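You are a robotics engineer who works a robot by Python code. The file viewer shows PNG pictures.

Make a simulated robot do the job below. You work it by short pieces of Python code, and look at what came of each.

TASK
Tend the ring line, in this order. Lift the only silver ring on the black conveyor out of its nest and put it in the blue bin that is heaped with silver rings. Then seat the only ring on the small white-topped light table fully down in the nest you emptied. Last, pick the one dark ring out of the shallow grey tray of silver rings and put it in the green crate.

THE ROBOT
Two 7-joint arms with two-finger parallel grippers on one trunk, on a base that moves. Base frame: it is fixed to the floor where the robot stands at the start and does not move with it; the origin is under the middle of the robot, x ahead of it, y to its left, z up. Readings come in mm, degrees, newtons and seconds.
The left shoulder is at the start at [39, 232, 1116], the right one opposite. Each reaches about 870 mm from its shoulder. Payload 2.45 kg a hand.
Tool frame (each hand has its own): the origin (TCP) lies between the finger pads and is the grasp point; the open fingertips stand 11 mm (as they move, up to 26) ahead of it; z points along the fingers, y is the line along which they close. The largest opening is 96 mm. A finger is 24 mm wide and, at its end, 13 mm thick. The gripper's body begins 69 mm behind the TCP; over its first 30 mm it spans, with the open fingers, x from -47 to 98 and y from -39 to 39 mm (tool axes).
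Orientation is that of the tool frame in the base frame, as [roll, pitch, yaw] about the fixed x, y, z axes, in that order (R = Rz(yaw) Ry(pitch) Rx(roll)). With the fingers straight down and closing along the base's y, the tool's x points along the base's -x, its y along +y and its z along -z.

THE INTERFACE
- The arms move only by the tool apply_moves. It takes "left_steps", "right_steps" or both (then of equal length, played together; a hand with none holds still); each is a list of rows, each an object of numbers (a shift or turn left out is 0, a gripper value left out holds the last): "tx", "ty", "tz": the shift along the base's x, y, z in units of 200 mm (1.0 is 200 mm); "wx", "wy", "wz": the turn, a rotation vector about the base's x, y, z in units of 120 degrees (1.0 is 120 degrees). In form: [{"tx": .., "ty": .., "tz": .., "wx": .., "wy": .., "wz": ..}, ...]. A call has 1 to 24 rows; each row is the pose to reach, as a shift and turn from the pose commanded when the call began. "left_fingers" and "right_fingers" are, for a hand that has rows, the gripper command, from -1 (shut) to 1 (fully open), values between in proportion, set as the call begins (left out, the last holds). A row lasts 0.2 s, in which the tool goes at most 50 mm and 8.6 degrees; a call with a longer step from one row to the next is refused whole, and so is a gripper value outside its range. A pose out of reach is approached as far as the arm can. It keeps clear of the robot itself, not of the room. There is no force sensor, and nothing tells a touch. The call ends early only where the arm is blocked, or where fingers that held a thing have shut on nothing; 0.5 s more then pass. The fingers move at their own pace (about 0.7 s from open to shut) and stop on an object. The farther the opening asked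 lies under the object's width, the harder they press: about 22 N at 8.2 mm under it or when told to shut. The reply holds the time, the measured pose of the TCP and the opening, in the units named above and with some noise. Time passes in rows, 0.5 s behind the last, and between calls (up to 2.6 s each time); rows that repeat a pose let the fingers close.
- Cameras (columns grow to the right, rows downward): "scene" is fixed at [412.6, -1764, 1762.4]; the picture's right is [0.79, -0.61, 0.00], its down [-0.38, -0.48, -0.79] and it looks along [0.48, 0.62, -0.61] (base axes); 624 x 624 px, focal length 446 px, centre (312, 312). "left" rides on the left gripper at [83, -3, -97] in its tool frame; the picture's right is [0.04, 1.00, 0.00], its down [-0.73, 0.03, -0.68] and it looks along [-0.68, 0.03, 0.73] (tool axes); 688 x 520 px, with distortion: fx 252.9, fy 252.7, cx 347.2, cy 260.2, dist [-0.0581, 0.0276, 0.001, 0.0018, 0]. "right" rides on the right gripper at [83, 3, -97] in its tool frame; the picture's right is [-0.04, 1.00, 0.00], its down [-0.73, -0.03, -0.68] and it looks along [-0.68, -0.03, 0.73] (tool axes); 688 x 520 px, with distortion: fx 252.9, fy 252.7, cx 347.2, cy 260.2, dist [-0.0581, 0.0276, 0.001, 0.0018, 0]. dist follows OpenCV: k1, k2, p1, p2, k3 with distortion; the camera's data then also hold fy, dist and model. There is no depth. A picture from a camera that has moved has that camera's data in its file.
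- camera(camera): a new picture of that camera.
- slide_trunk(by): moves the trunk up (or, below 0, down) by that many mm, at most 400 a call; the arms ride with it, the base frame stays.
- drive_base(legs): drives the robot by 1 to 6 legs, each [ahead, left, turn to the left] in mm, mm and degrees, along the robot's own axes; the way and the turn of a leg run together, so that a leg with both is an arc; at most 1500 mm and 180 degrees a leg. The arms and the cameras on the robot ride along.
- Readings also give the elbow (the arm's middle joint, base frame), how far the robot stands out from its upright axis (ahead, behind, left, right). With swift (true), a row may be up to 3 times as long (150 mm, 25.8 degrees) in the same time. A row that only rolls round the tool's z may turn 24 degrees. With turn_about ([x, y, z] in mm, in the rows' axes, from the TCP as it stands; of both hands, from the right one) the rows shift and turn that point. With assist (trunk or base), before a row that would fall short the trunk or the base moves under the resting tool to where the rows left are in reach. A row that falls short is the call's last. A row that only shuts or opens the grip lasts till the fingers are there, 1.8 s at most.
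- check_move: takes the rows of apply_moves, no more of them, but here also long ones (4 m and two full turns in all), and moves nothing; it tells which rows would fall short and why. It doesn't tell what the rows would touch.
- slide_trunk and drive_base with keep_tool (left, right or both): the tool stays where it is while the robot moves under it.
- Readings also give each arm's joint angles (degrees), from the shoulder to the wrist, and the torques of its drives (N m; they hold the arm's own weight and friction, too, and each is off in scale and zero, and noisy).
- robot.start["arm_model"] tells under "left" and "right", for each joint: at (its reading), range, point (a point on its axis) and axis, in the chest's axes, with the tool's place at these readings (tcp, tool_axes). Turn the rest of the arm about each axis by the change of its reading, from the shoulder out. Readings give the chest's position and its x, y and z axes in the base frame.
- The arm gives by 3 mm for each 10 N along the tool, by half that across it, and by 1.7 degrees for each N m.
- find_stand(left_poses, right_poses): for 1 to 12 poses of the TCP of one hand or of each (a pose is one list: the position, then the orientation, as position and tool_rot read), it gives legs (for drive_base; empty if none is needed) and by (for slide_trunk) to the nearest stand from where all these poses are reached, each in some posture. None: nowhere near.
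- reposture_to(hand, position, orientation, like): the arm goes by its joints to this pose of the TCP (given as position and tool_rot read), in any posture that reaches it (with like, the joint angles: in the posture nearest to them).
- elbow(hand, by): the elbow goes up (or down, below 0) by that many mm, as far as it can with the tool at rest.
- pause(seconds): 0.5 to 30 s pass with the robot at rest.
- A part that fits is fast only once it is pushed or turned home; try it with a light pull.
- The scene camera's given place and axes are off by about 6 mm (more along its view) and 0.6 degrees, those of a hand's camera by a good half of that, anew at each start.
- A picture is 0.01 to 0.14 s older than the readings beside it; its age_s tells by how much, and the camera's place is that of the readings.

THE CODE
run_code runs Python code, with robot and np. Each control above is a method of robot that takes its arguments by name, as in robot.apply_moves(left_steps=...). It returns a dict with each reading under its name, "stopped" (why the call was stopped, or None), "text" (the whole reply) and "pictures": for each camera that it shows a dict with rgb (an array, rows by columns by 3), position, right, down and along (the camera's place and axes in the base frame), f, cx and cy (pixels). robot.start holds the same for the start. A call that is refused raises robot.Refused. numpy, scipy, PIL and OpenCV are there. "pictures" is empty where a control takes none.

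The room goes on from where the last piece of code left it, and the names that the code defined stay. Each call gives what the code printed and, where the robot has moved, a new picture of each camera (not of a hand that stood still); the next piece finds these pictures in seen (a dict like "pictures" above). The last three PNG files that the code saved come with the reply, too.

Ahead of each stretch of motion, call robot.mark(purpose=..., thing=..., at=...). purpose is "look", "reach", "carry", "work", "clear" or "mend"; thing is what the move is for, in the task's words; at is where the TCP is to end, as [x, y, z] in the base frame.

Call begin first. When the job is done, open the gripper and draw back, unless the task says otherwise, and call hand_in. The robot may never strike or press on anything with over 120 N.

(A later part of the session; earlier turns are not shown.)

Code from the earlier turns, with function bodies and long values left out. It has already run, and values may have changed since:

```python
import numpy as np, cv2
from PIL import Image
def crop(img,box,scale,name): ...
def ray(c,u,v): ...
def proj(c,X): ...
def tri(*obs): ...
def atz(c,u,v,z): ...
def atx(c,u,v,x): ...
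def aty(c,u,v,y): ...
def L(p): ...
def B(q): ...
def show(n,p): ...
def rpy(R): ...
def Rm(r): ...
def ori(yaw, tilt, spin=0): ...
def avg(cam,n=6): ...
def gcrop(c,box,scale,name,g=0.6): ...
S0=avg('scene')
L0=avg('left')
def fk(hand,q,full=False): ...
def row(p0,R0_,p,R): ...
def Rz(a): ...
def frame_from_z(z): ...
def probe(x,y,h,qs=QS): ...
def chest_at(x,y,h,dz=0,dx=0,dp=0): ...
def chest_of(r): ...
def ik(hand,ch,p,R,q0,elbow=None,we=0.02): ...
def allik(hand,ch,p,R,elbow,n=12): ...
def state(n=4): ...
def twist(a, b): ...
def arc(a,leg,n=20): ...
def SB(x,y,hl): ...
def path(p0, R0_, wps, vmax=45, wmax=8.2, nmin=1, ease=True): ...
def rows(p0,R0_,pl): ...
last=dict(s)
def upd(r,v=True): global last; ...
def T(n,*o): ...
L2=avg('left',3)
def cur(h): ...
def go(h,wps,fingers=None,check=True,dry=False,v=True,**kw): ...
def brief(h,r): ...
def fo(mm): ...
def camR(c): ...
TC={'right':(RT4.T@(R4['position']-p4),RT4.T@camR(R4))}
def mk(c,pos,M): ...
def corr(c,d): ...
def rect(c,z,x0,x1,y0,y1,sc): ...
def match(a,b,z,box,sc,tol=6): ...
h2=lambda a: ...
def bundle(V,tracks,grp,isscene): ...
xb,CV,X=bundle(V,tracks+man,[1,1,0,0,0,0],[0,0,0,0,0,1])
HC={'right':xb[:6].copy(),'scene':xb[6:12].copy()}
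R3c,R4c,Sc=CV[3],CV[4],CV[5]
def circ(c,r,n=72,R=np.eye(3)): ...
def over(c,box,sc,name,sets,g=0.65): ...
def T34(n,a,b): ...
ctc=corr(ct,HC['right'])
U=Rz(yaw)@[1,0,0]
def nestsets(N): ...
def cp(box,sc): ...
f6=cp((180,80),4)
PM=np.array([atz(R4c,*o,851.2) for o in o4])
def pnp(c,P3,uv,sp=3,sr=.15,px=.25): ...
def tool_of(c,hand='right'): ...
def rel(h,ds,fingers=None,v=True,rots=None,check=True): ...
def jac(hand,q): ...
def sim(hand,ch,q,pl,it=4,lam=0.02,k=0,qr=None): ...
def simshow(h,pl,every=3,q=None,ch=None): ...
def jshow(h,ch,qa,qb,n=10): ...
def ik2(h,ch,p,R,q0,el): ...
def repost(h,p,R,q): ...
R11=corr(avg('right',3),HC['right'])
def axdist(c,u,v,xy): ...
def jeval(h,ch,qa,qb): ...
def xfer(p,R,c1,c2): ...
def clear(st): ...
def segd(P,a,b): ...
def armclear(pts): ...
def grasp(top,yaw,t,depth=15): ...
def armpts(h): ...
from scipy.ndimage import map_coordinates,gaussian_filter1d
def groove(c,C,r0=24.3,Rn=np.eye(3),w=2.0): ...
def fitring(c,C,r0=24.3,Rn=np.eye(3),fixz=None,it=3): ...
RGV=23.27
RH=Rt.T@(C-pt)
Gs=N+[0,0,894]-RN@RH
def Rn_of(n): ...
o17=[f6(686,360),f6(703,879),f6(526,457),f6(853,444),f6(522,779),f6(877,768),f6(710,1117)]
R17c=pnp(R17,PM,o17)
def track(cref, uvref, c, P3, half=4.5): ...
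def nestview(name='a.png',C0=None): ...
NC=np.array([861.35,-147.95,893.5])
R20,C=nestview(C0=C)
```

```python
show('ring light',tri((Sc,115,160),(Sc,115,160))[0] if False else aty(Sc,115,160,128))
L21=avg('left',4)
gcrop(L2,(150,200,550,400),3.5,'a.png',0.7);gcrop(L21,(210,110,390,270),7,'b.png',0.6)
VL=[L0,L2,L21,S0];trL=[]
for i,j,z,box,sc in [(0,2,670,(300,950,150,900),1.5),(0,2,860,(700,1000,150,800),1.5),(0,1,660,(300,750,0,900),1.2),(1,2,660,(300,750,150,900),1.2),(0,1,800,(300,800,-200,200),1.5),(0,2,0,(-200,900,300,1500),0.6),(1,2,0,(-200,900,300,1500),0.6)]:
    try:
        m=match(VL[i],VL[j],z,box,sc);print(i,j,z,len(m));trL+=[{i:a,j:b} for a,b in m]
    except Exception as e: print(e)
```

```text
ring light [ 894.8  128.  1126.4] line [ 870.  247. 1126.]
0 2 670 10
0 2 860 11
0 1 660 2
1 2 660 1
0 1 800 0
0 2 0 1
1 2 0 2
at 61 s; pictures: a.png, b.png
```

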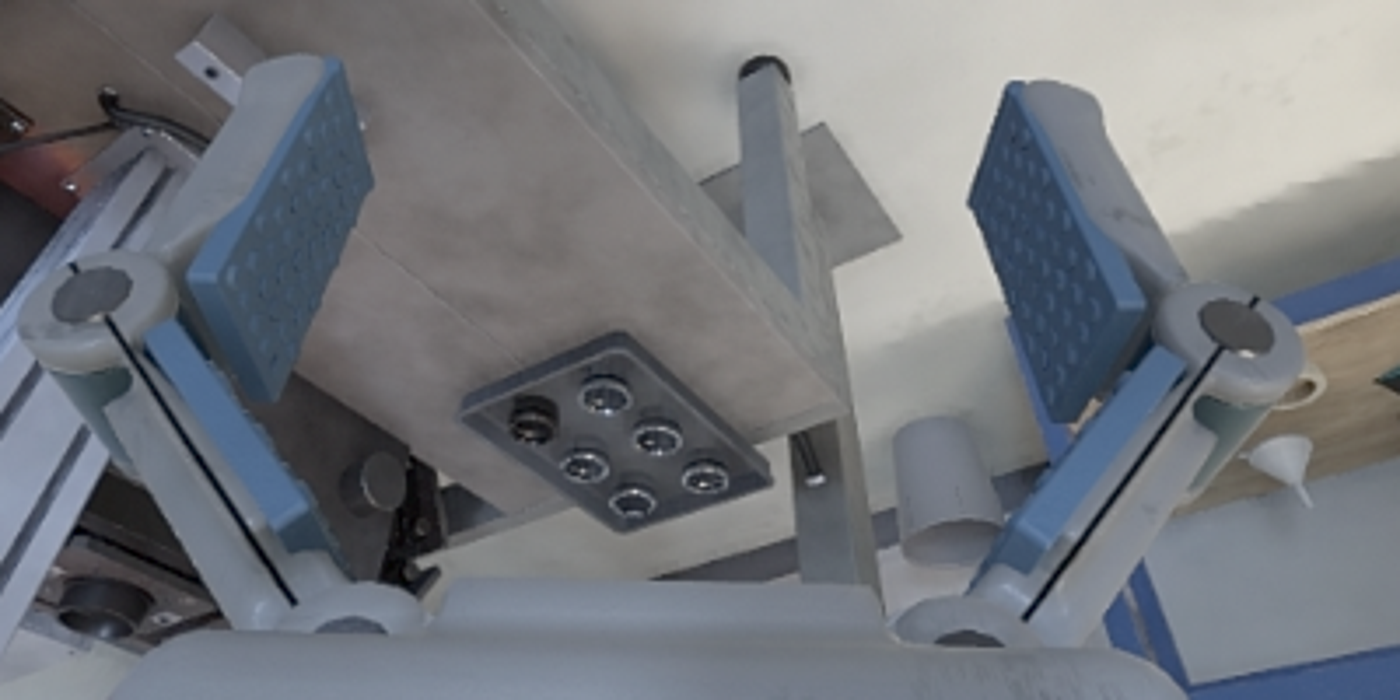

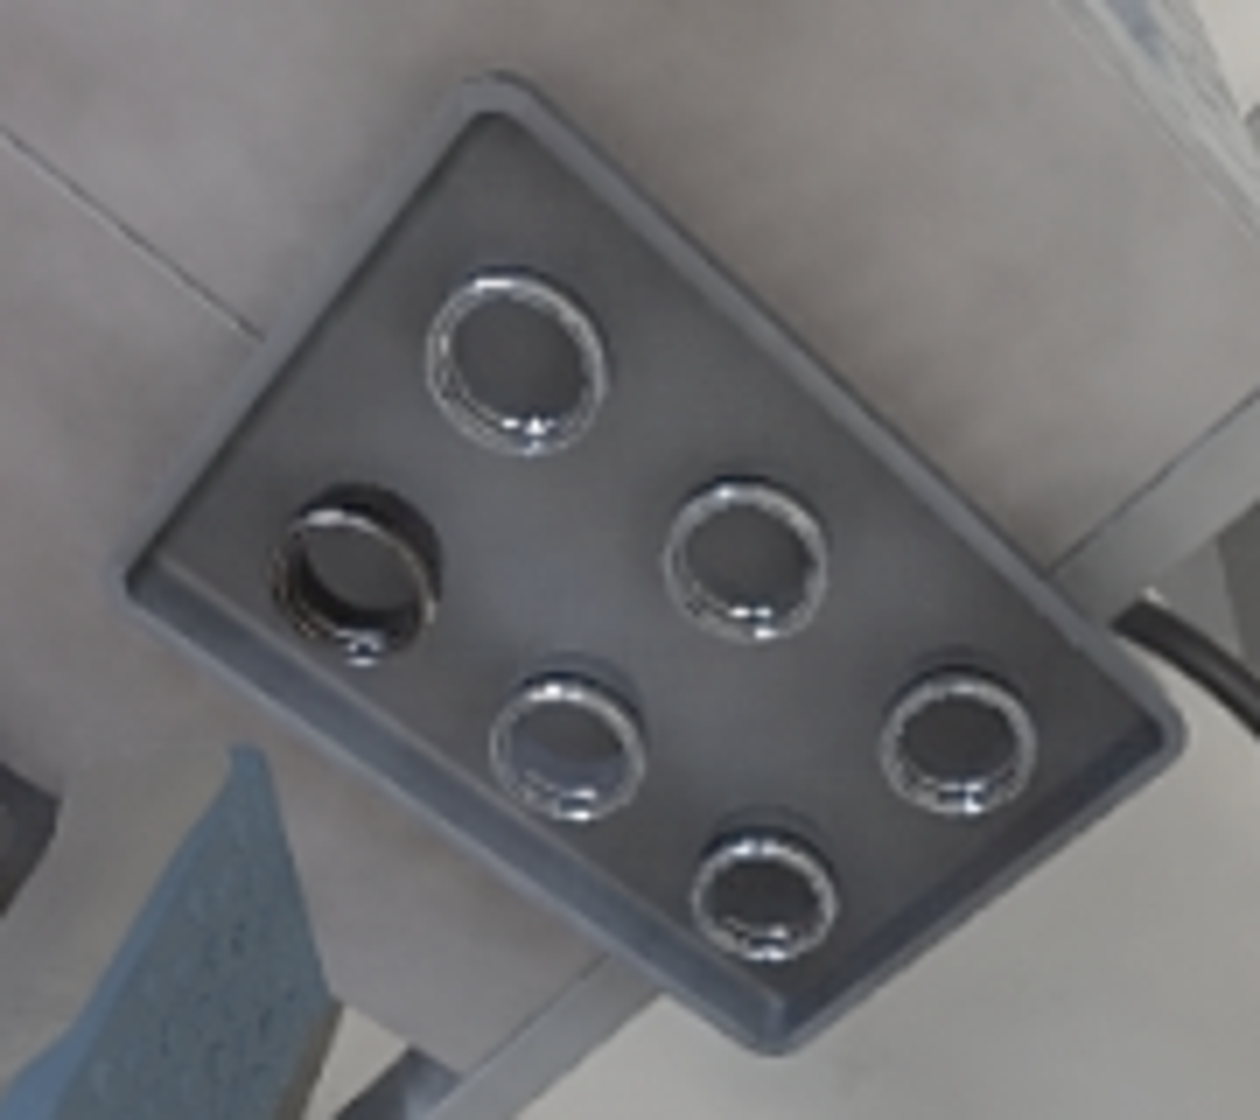

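```python
fa=cp((150,200),3.5);fb=cp((210,110),7);fc=cp((400,120),5)
knL=atx(ctc,*fa(125,327),13);knR=atx(ctc,*fa(1282,298),13);print(knL,knR)
FP=np.array([atx(ctc,*fa(360,88),12),atx(ctc,*fa(400,207),-12),atx(ctc,*fa(1037,60),12),atx(ctc,*fa(999,187),-12),knL,knR]);print(FP)
FO=np.array([fa(342,60),fa(376,185),fa(1009,83),fa(967,205),fa(93,295),fa(1236,326)])
ct=mk(L0,*TC['left'])
manL=[{0:fc(357,290),1:fa(604,398),2:fb(517,365)},{0:fc(542,326),1:fa(657,440),2:fb(746,563)},{0:fc(735,363),1:fa(705,478),2:fb(958,747)},
{0:fc(433,510),1:fa(584,467),2:fb(567,752)},{0:fc(596,536),1:fa(632,504),2:fb(764,901)},{0:fc(265,480),1:fa(533,427),2:fb(355,587)},
{0:h2((1220,203)),2:h2((813,325))},{0:h2((1153,181)),1:fa(902,238),2:h2((868,347))},{0:h2((1003,147)),1:fa(824,122),2:h2((787,243))}]
xl,CL,X=bundle(VL,trL+manL,[1,2,0,0],[0,0,0,1]);HC['left']=xl[:6].copy()
print(np.array([L(x) for x in X[-len(manL):]]))
DR=X[-4];print(DR)
show('tray corner',atz(CL[2],*fb(125,590),685));show('tray corner',atz(CL[2],*fb(490,112),685))
```

```text
[ 13.  -60.6 -35.1] [ 13.   60.7 -35.1]
[[ 12.  -47.6   9.6]
 [-12.  -48.3  10.4]
 [ 12.   48.8  10.9]
 [-12.   48.1  11. ]
 [ 13.  -60.6 -35.1]
 [ 13.   60.7 -35.1]]
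hand [ 2.54 -0.88  1.   -0.15 -0.02 -0.1 ] [0.53 0.38 0.52 0.13 0.18 0.17] scene [ 0. -0. -0.  0. -0. -0.] grp [-0.    0.   -0.    0.07 -0.39  0.    0.82 -0.31  0.02] med 0.13945806439177855
[[-0.02  0.23 -0.24  0.03 -0.   -0.01]
 [-0.03  0.01  0.   -0.01 -0.03 -0.04]
 [ 0.04 -0.24  0.24 -0.03  0.03  0.05]
 [ 0.    0.    0.   -0.    0.    0.  ]]
[[-0.   1.4]
 [-1.   0.7]
 [ 1.  -0.2]
 [-0.1 -0.5]
 [ 0.3 -0.6]
 [-0.1 -0.4]]
[[ 4.990e+02  6.560e+02  6.500e+02]
 [ 4.990e+02  7.480e+02  6.490e+02]
 [ 5.000e+02  8.480e+02  6.460e+02]
 [ 6.000e+02  7.520e+02  6.480e+02]
 [ 5.980e+02  8.430e+02  6.510e+02]
 [ 6.010e+02  6.640e+02  6.440e+02]
 [ 3.180e+02  8.460e+02  6.300e+02]
 [ 3.190e+02  1.263e+03  1.000e+00]
 [ 3.190e+02  9.420e+02 -0.000e+00]]
[684.74951365 577.01757255 643.84575599]
tray corner [702.4 519.6 685. ] line [626. 609. 685.]
tray corner [512.1 544.4 685. ] line [435. 608. 685.]
at 61 s; pictures: none, as the robot has not moved
```

```python
T('dark',(Sc,67,238.6),(CL[2],*fb(355,587)));T('silver',(Sc,46,243.3),(CL[2],*fb(517,365)))
DR=atz(CL[2],*fb(355,587),652)
RLg=ori(30,18,0);preL=DR-RLg[:,2]*110
pL,RL0=cur('left');pR,RR0=cur('right')
plR=path(pR,RR0,[(pR-14*U+[0,0,22],RR0),(pR-50*U+[0,0,75],RR0),(B([860,-90,1110]),ori(72,62,180)),(B([815,0,1135]),ori(50,70,180))],vmax=32)
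plL=path(pL,RL0,[(preL,RLg)],nmin=len(plR));print(len(plR),len(plL))
simshow('right',plR,2);simshow('left',plL,3)
print(robot.check_move(left_steps=rows(pL,RL0,plL),right_steps=rows(pR,RR0,plR))['text'])
```

```text
dark [680.3 577.  648.2] line [597. 663. 648.] [1.3, 1.3]
silver [583.  583.7 649.9] line [500. 657. 650.] [0.4, 0.4]
12 12
0 [ 120.  110. -121.   83.  -41.   70.  -85.] tcp [875. -50. 914.] elb [ 570. -299. 1075.] wr [ 875. -222. 1029.] 0
2 [ 117.  111. -110.   81.  -43.   78.  -81.] tcp [875. -84. 964.] elb [ 561. -305. 1081.] wr [ 875. -255. 1079.] 0
4 [116. 114. -99.  84. -44.  81. -73.] tcp [ 870.  -92. 1020.] elb [ 548. -312. 1084.] wr [ 860. -267. 1130.] 0
6 [114. 115. -90.  88. -45.  80. -63.] tcp [ 863.  -91. 1080.] elb [ 538. -318. 1088.] wr [ 838. -269. 1181.] 0
8 [113. 120. -84. 101. -47.  69. -50.] tcp [ 847.  -65. 1117.] elb [ 512. -328. 1086.] wr [ 794. -243. 1207.] 0
10 [107. 126. -81. 120. -57.  47. -30.] tcp [ 821.  -13. 1131.] elb [ 475. -340. 1094.] wr [ 727. -181. 1206.] 0
11 [104. 127. -80. 125. -62.  41. -23.] tcp [ 815.   -0. 1135.] elb [ 468. -342. 1103.] wr [ 711. -164. 1206.] 0
0 [  94.   57.  -66.  108.  -82.  113. -128.] tcp [ 333.  660. 1065.] elb [  40.  674. 1143.] wr [ 331.  659. 1271.] 0
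3 [  86.   51.  -71.  108.  -95.  101. -127.] tcp [400. 655. 977.] elb [  78.  675. 1106.] wr [ 385.  642. 1182.] 0
6 [  79.   43.  -76.  101. -108.   89. -127.] tcp [468. 650. 889.] elb [ 124.  667. 1067.] wr [ 438.  626. 1092.] 0
9 [  74.   33.  -81.   88. -119.   77. -128.] tcp [535. 645. 801.] elb [ 176.  645. 1026.] wr [ 492.  611. 1000.] 0
11 [  71.   27.  -83.   79. -124.   70. -129.] tcp [569. 642. 757.] elb [ 205.  627. 1006.] wr [519. 603. 953.] 0
every row is in reach
at 61 s; pictures: scene
```

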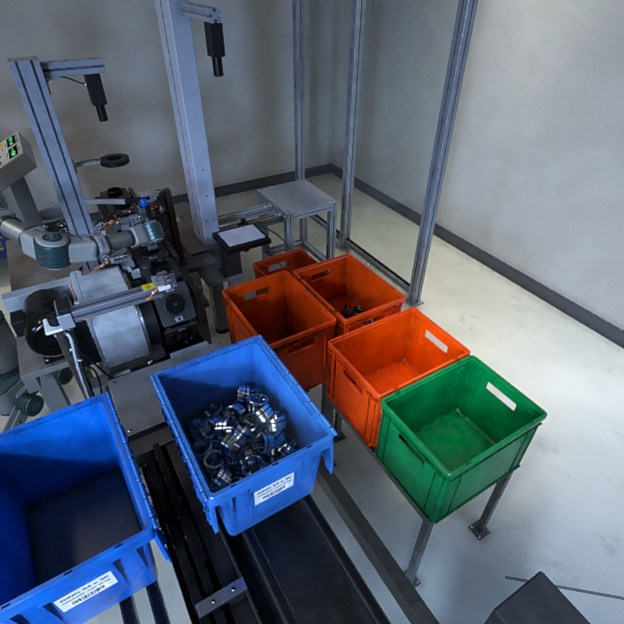

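```python
robot.mark(purpose='clear',thing='ring seated in the nest',at=[float(x) for x in plR[-1][0]])
r=upd(robot.apply_moves(right_steps=rows(pR,RR0,plR)),False);brief('right',r)
robot.mark(purpose='reach',thing='dark ring in the grey tray',at=[float(x) for x in DR])
r=go('left',[(preL,RLg)],fingers=fo(72),vmax=42)
R22=corr(avg('right',3),HC['right']);L22=corr(avg('left',5),HC['left'])
fitring(R22,[862,-149,892.3],fixz=892.3)
gcrop(R22,(200,150,600,400),3,'b.png',0.7)
over(L22,(180,80,520,380),4,'a.png',[circ(DR,27,36)],0.55)
```

```text
stopped None t 63.9
  position [806.4, -110.7, 1135.0]
  tool_rot [179.7, -69.7, 50.3]
  opening 68.0
  joint angles [113.8, 126.8, -83.1, 125.2, -66.4, 47.7, -19.7]
  joint torques [-0.53, -5.22, 8.36, 0.15, 0.46, -1.22, 0.02]
  elbow [426.3, -394.7, 1072.2]
  base [224.6, 109.9, 35.8] chest [244.0, 121.8, 1131.0] out [491.0, 297.0, 587.0, 618.0]
stopped None t 67.1
  position [647.8, 560.1, 758.2]
  tool_rot [179.9, 17.9, -150.0]
  opening 72.2
  joint angles [74.2, 27.8, -88.1, 81.5, -121.3, 68.6, -126.8]
  joint torques [19.55, 1.15, 8.77, 3.58, -0.29, -0.2, 0.03]
  elbow [286.7, 601.6, 1022.4]
  base [224.7, 110.0, 35.8] chest [245.0, 119.4, 1131.5] out [625.0, 296.0, 433.0, 618.0]
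fit [ 863.22 -149.24  892.3 ] 23.52 61 0.19
at 67 s; pictures: scene, right, left, b.png, a.png
```

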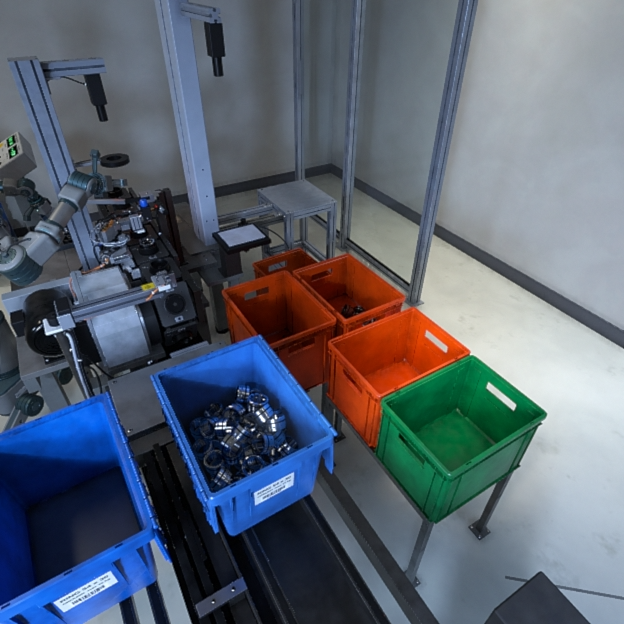

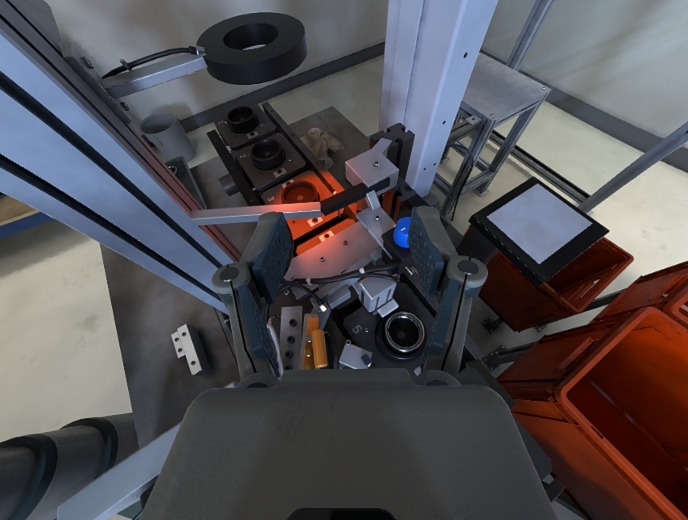

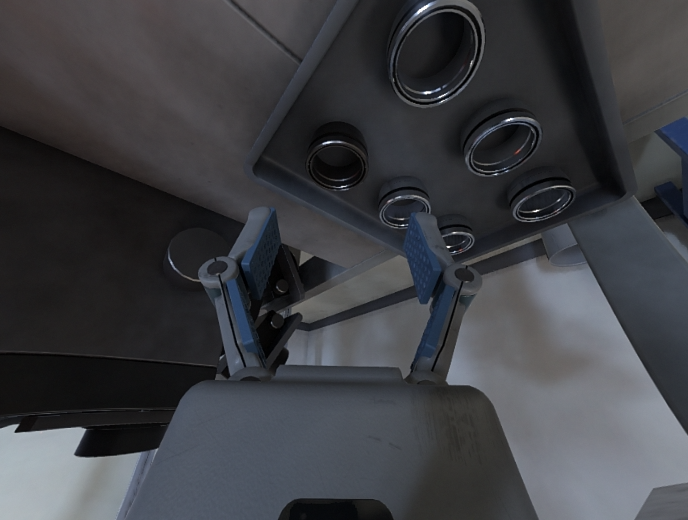

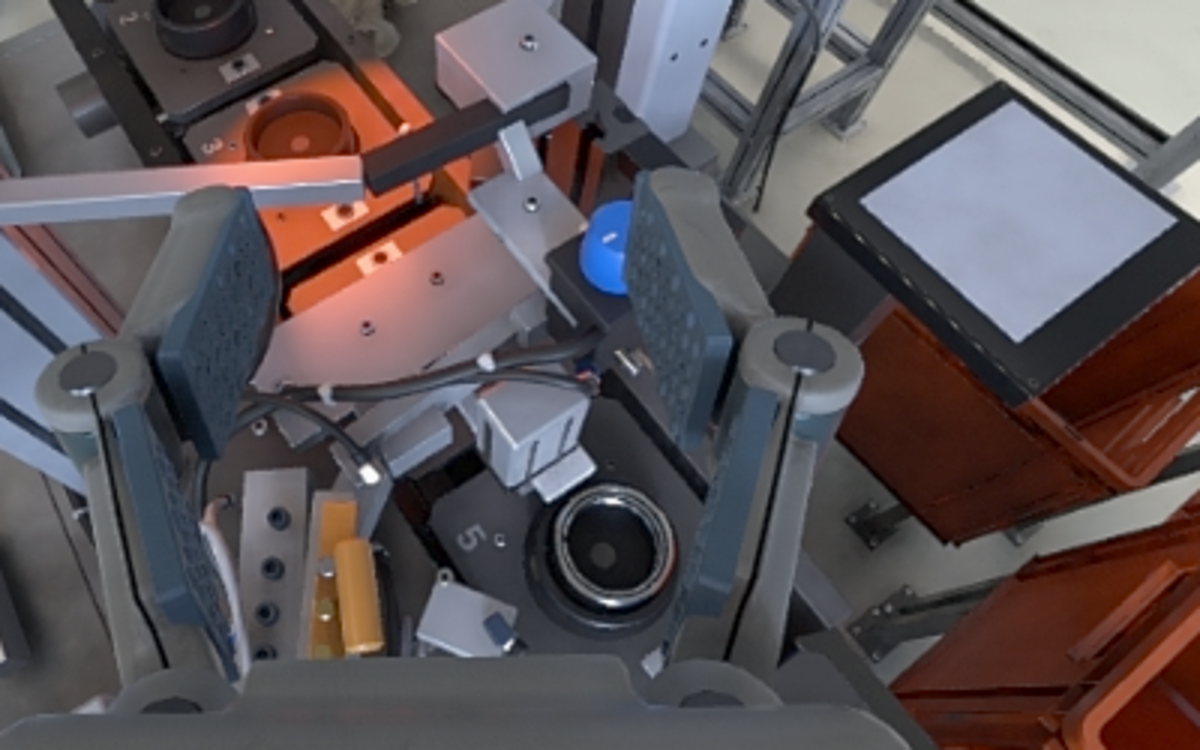

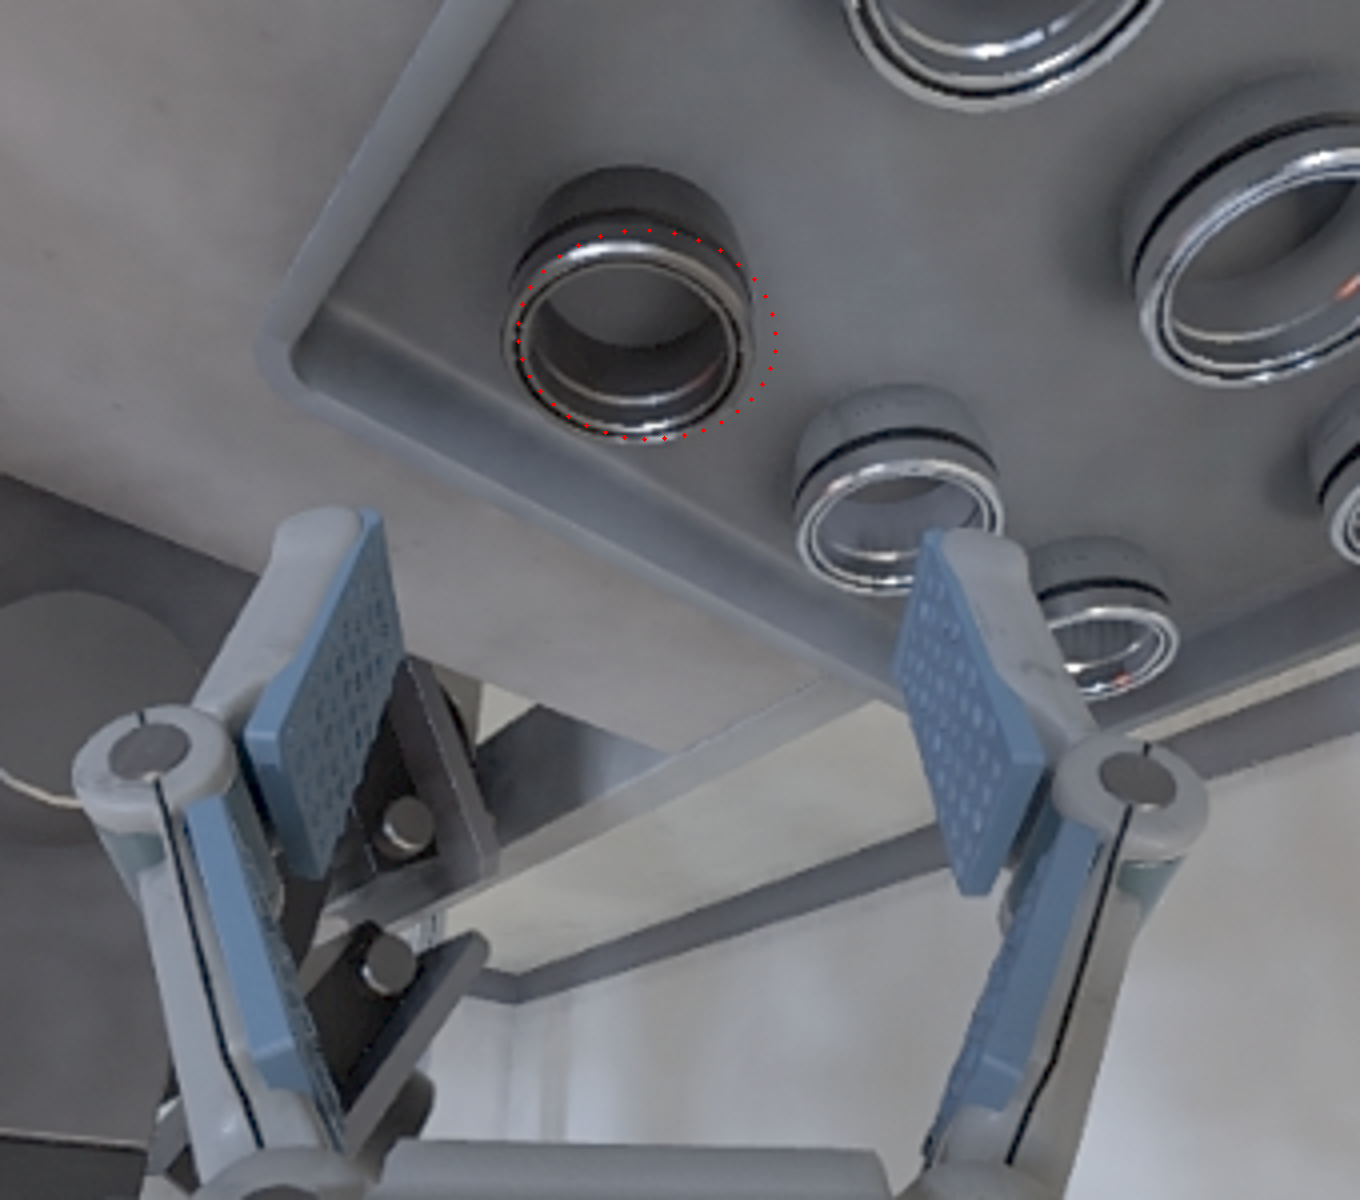

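```python
DR,_=fitring(L22,atz(L22,*f6(629,347),648),RGV)
n1,_=fitring(L22,atz(L22,436,58,648),RGV);n2,_=fitring(L22,atz(L22,504,146,648),RGV)
T('corner',(L22,*f6(296,362)),(CL[2],*fb(125,590)))
for z in [645,655]:
    print([L(atz(L22,*f6(*uv),z)) for uv in [(296,362),(500,20),(800,640)]])
print(L(DR),L(n1),L(n2))
pt,Rt=tool_of(L22,'left');print(pt,rpy(Rt),cur('left')[0])
gD=DR-[0,0,7]-Rt[:,2]*10;print(gD,gD-pt)
for sy in (-1,1):
    print([L(gD+Rt@[sx*12,sy*yy,19.5]) for sx in(-1,1) for yy in (36,49)])
print(L(gD+Rt@[12,27,23.5]),L(gD+Rt@[98,0,-69]))
```

```text
fit [682.68 574.66 653.48] 23.27 72 0.14
fit [584.23 582.59 654.24] 23.27 72 0.11
fit [596.   672.35 653.78] 23.27 72 0.12
corner [735.7 515.7 640. ] line [660. 610. 640.] [0.1, 0.1]
[array([655., 609., 645.]), array([564., 606., 645.]), array([659., 775., 645.])]
[array([645., 607., 655.]), array([560., 605., 655.]), array([649., 764., 655.])]
[600. 661. 653.] [501. 656. 654.] [501. 746. 654.]
[646.09822835 560.88359272 758.69988917] [-179.91391666   17.69799117 -149.96378002] [647.8 560.1 758.2]
[680.03741348 573.15520613 656.00197931] [  33.93918512   12.27161341 -102.69790986]
[array([633., 641., 641.]), array([641., 631., 641.]), array([615., 627., 634.]), array([623., 617., 634.])]
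[array([589., 698., 641.]), array([581., 708., 641.]), array([571., 684., 634.]), array([563., 694., 634.])]
[577. 678. 630.] [507. 589. 692.]
at 67 s; pictures: none, as the robot has not moved
```

```python
d=gD+[0,0,2]-pt
rel('left',[d*k for k in (.15,.4,.65,.85,.96,1)],fingers=fo(68))
L23=corr(avg('left',4),HC['left']);C,_=fitring(L23,DR,RGV);pt,Rt=tool_of(L23,'left');e=C-[0,0,5]-Rt[:,2]*10-pt;print(e,Rt.T@e)
if np.abs(e).max()<3:
    rel('left',[[0,0,0]],fingers=-1)
    L23=corr(avg('left',4),HC['left']);C,_=fitring(L23,C,RGV);pt,Rt=tool_of(L23,'left');DH=Rt.T@(C-pt);DN=Rt.T@[0,0,1.];print(DH)
over(L23,(180,80,520,380),4,'a.png',[circ(C,RGV,36)],0.55)
```

```text
stopped None t 68.6
  position [680.7, 572.3, 654.9]
  tool_rot [-180.0, 17.9, -149.8]
  opening 68.0
  joint angles [67.2, 15.8, -89.8, 55.4, -121.4, 55.4, -136.6]
  joint torques [20.13, -0.05, 6.49, 3.98, -0.18, -0.46, 0.02]
  elbow [330.6, 550.3, 973.5]
  base [224.7, 110.0, 35.9] chest [245.3, 119.2, 1131.5] out [660.0, 295.0, 363.0, 618.0]
fit [683.66 575.42 652.98] 23.27 64 0.11
[0.01832907 1.30223179 0.75008368] [-0.86824259  1.11584639 -0.50971633]
stopped None t 69.7
  position [680.2, 572.8, 654.4]
  tool_rot [179.9, 17.8, -149.9]
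  opening 54.2
  joint angles [67.2, 15.7, -89.9, 55.3, -121.3, 55.6, -136.7]
  joint torques [20.67, -0.18, 7.17, 3.5, -0.05, -0.31, -0.07]
  elbow [325.6, 548.9, 976.5]
  base [224.7, 110.0, 35.9] chest [245.4, 119.3, 1131.5] out [660.0, 295.0, 362.0, 618.0]
fit [684.09 573.93 653.1 ] 23.27 65 0.13
[-2.13419959 -0.05759088  4.09800307]
at 70 s; pictures: scene, left, a.png
```

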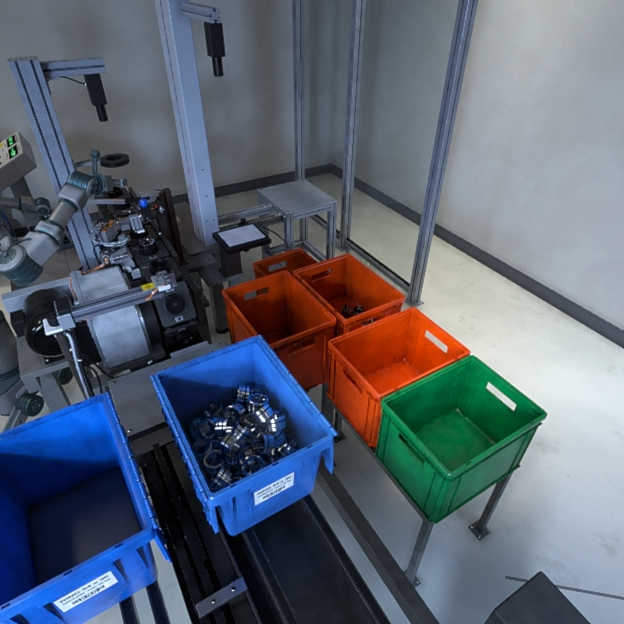

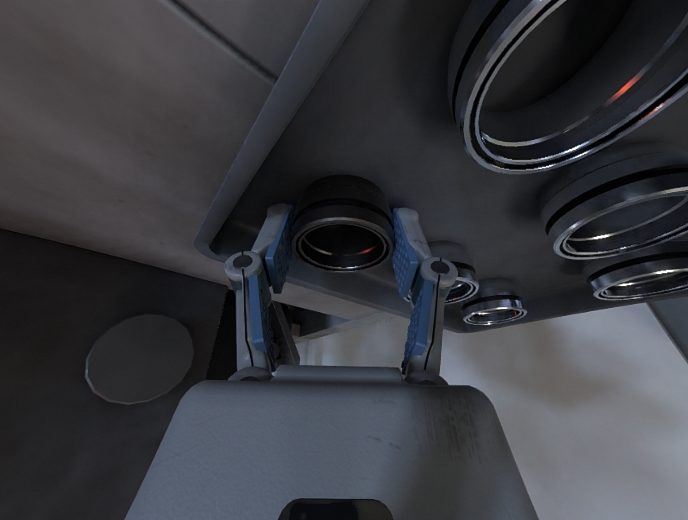

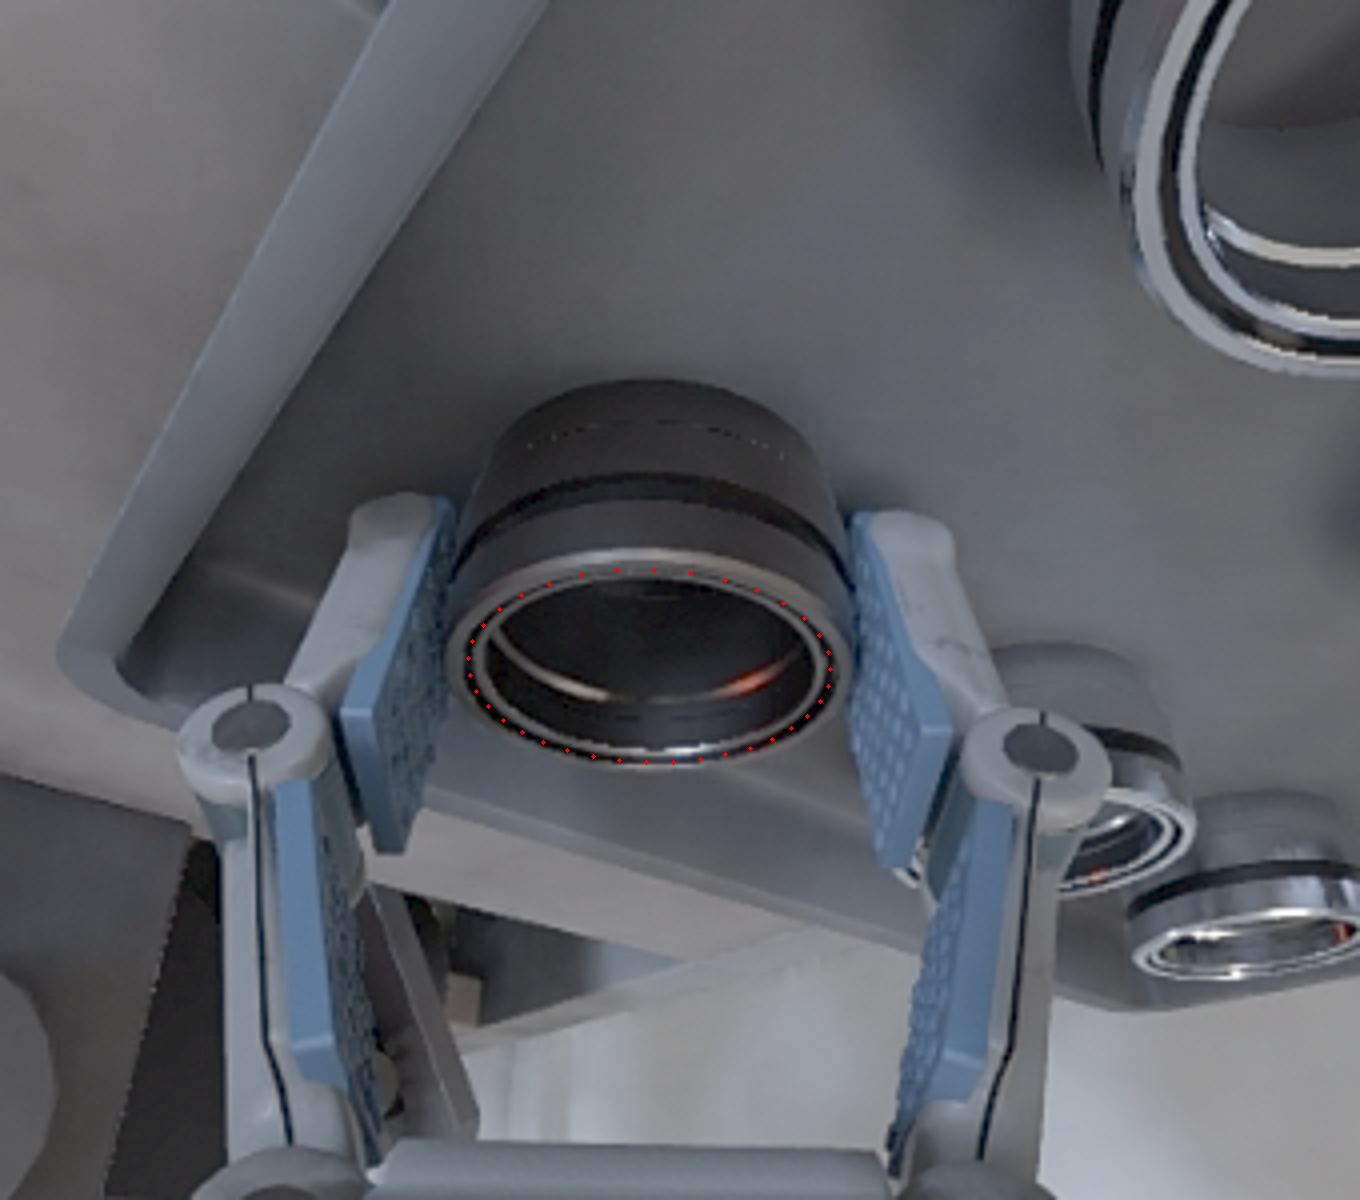

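```python
GC=B([1480,-1160,520])
robot.mark(purpose='carry',thing='dark ring',at=[float(x) for x in GC])
pL,RL0=cur('left')
r=go('left',[(pL+[0,0,60],RL0),(B([375,625,1000]),ori(33,10,0))],vmax=40)
L24=corr(avg('left',3),HC['left']);gcrop(L24,(150,0,550,300),3,'b.png',0.6)
ims=[rect(c,0,-1700,3300,-3500,500,0.14)[0] for c in (CV[1],CV[2],R11,dict(Sc,dist=np.zeros(5),fy=Sc['f']))]
for im in ims:
    for x in range(-1000,3300,1000): cv2.line(im,(int((x+1700)*.14),0),(int((x+1700)*.14),560),(255,255,0),1)
    for y in range(-3000,500,1000): cv2.line(im,(0,int((500-y)*.14)),(700,int((500-y)*.14)),(255,255,0),1)
Image.fromarray(np.vstack([np.hstack(ims[:2]),np.hstack(ims[2:])])).save('a.png')
```

```text
stopped None t 72.6
  position [457.0, 568.8, 1003.3]
  tool_rot [-179.9, 10.3, -147.1]
  opening 54.2
  joint angles [92.6, 56.5, -73.6, 119.4, -92.6, 98.0, -121.0]
  joint torques [14.82, -0.34, 10.08, 0.44, -0.03, -0.16, 0.0]
  elbow [136.3, 664.2, 1131.5]
  base [224.7, 109.9, 35.8] chest [243.5, 120.4, 1130.0] out [487.0, 297.0, 573.0, 619.0]
at 73 s; pictures: scene, left, b.png, a.png
```

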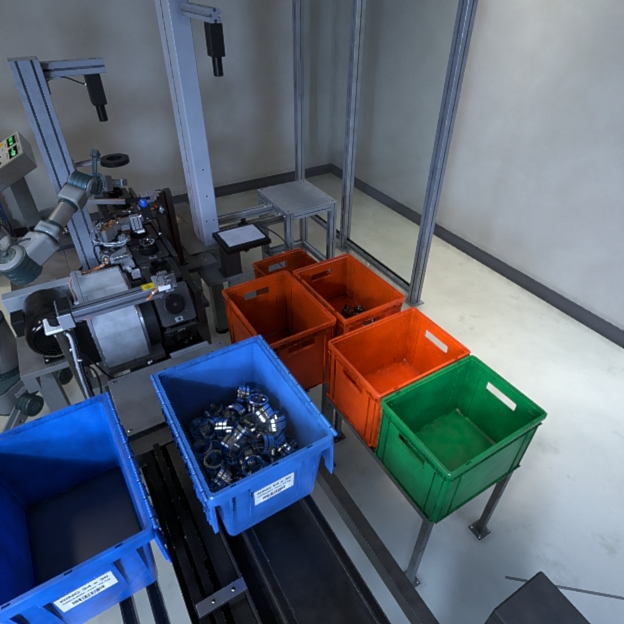

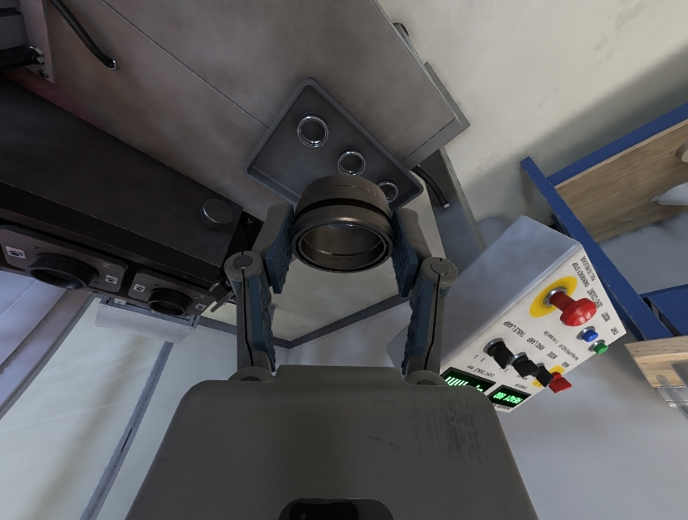

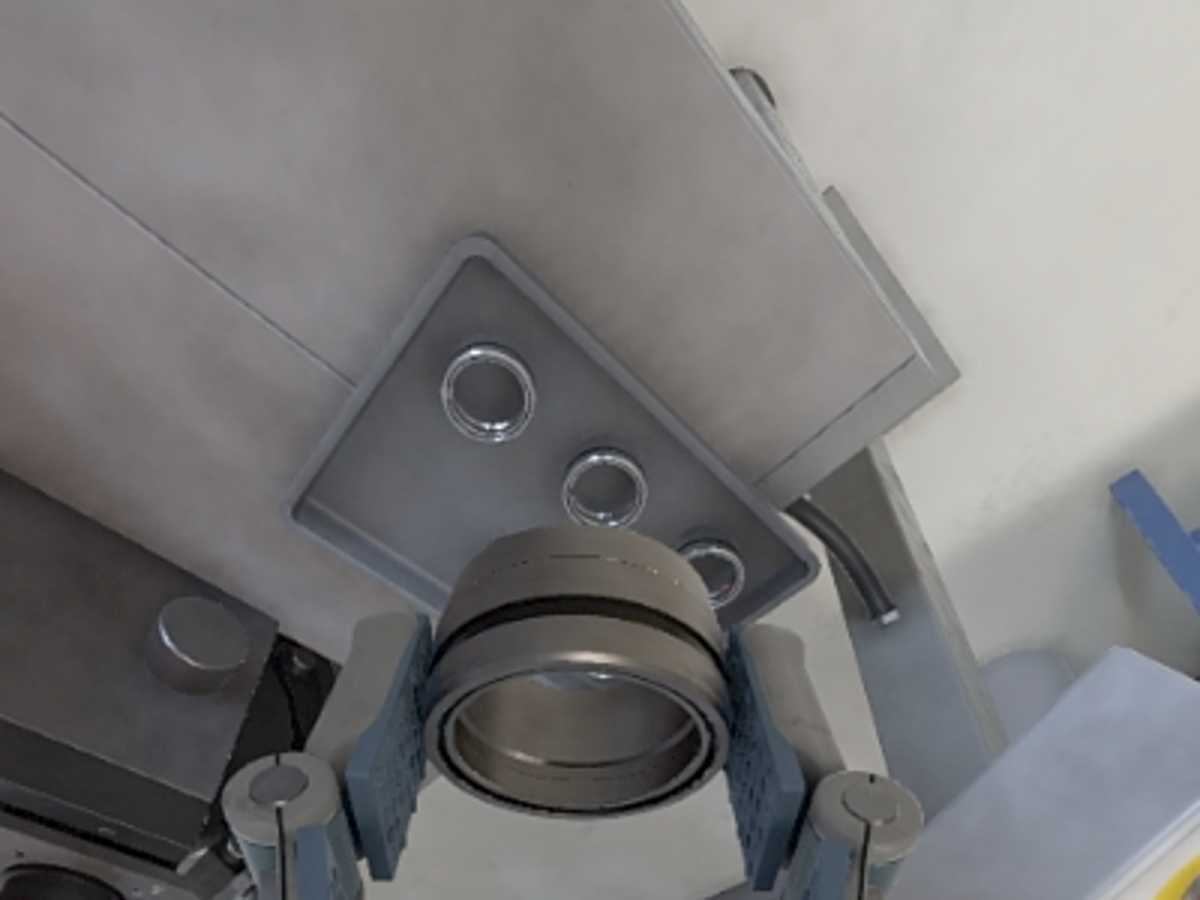

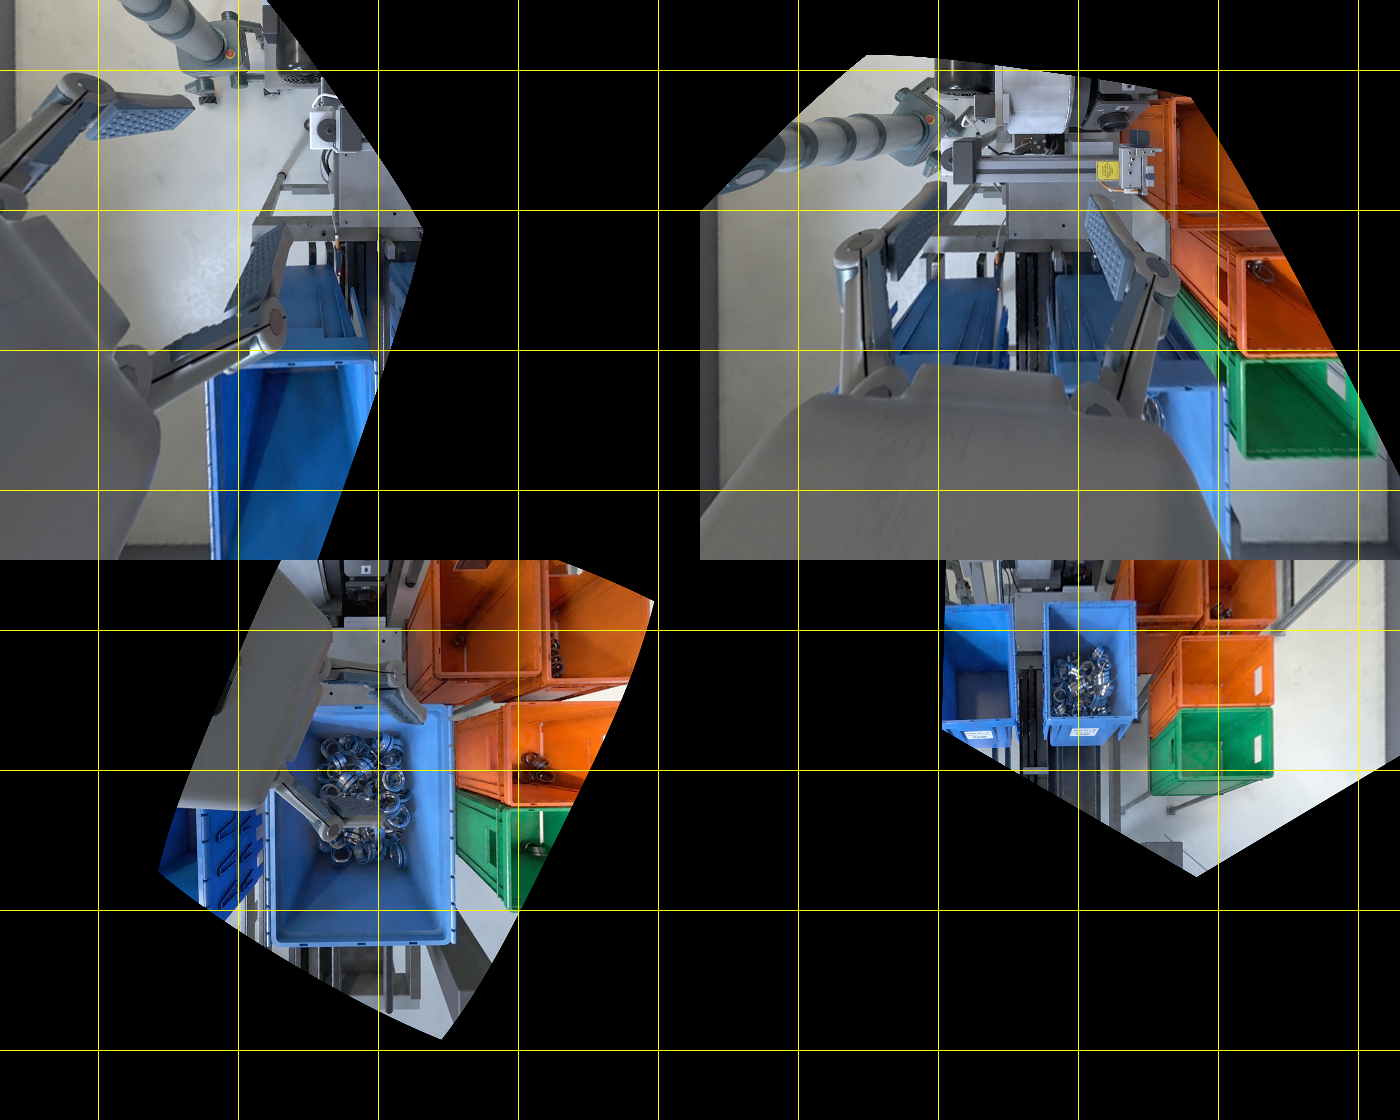

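```python
a=last['robot x, y, heading'];s1=SB(-380,-275,44);s2=SB(-500,-1550,-25)
l1=twist(a,s1);l2=twist(s1,s2);print(l1,l2,[clear(x) for x in arc(a,l1,15)],[clear(x) for x in arc(s1,l2,8)])
r=upd(robot.drive_base(legs=[l1,l2]),False);brief('left',r);print(L([*r['robot x, y, heading'][:2],0]))
R25=corr(avg('right',3),HC['right']);L25=corr(avg('left',3),HC['left'])
gcrop(R25,(0,0,688,520),2,'a.png',0.7)
Image.fromarray((255*(L25['rgb']/255.)**.7).astype(np.uint8)).resize((1376,1040),Image.BICUBIC).save('b.png')
```

```text
[-711.012608059043, 107.50458515334893, 0.5] [-349.53204337470964, -1315.7906149987796, -69.0] [51, 58, 65, 41, 37, 44, 51, 70, 108, 149, 186, 227, 270, 314, 360] [358, 194, 203, 261, 283, 414, 600, 803]
stopped None t 82.6
  position [-168.8, -1489.5, 1004.7]
  tool_rot [-179.9, 10.3, 145.3]
  opening 54.2
  joint angles [92.4, 56.7, -73.6, 119.3, -92.6, 97.8, -121.3]
  joint torques [14.77, 0.99, 9.49, 1.04, -0.26, -0.29, -0.02]
  elbow [-201.0, -1152.0, 1130.1]
  base [-681.3, -1448.1, -32.1] chest [-664.9, -1463.3, 1131.4] out [487.0, 306.0, 571.0, 620.0]
[ -481. -1526.     0.]
at 83 s; pictures: scene, right, left, a.png, b.png
```

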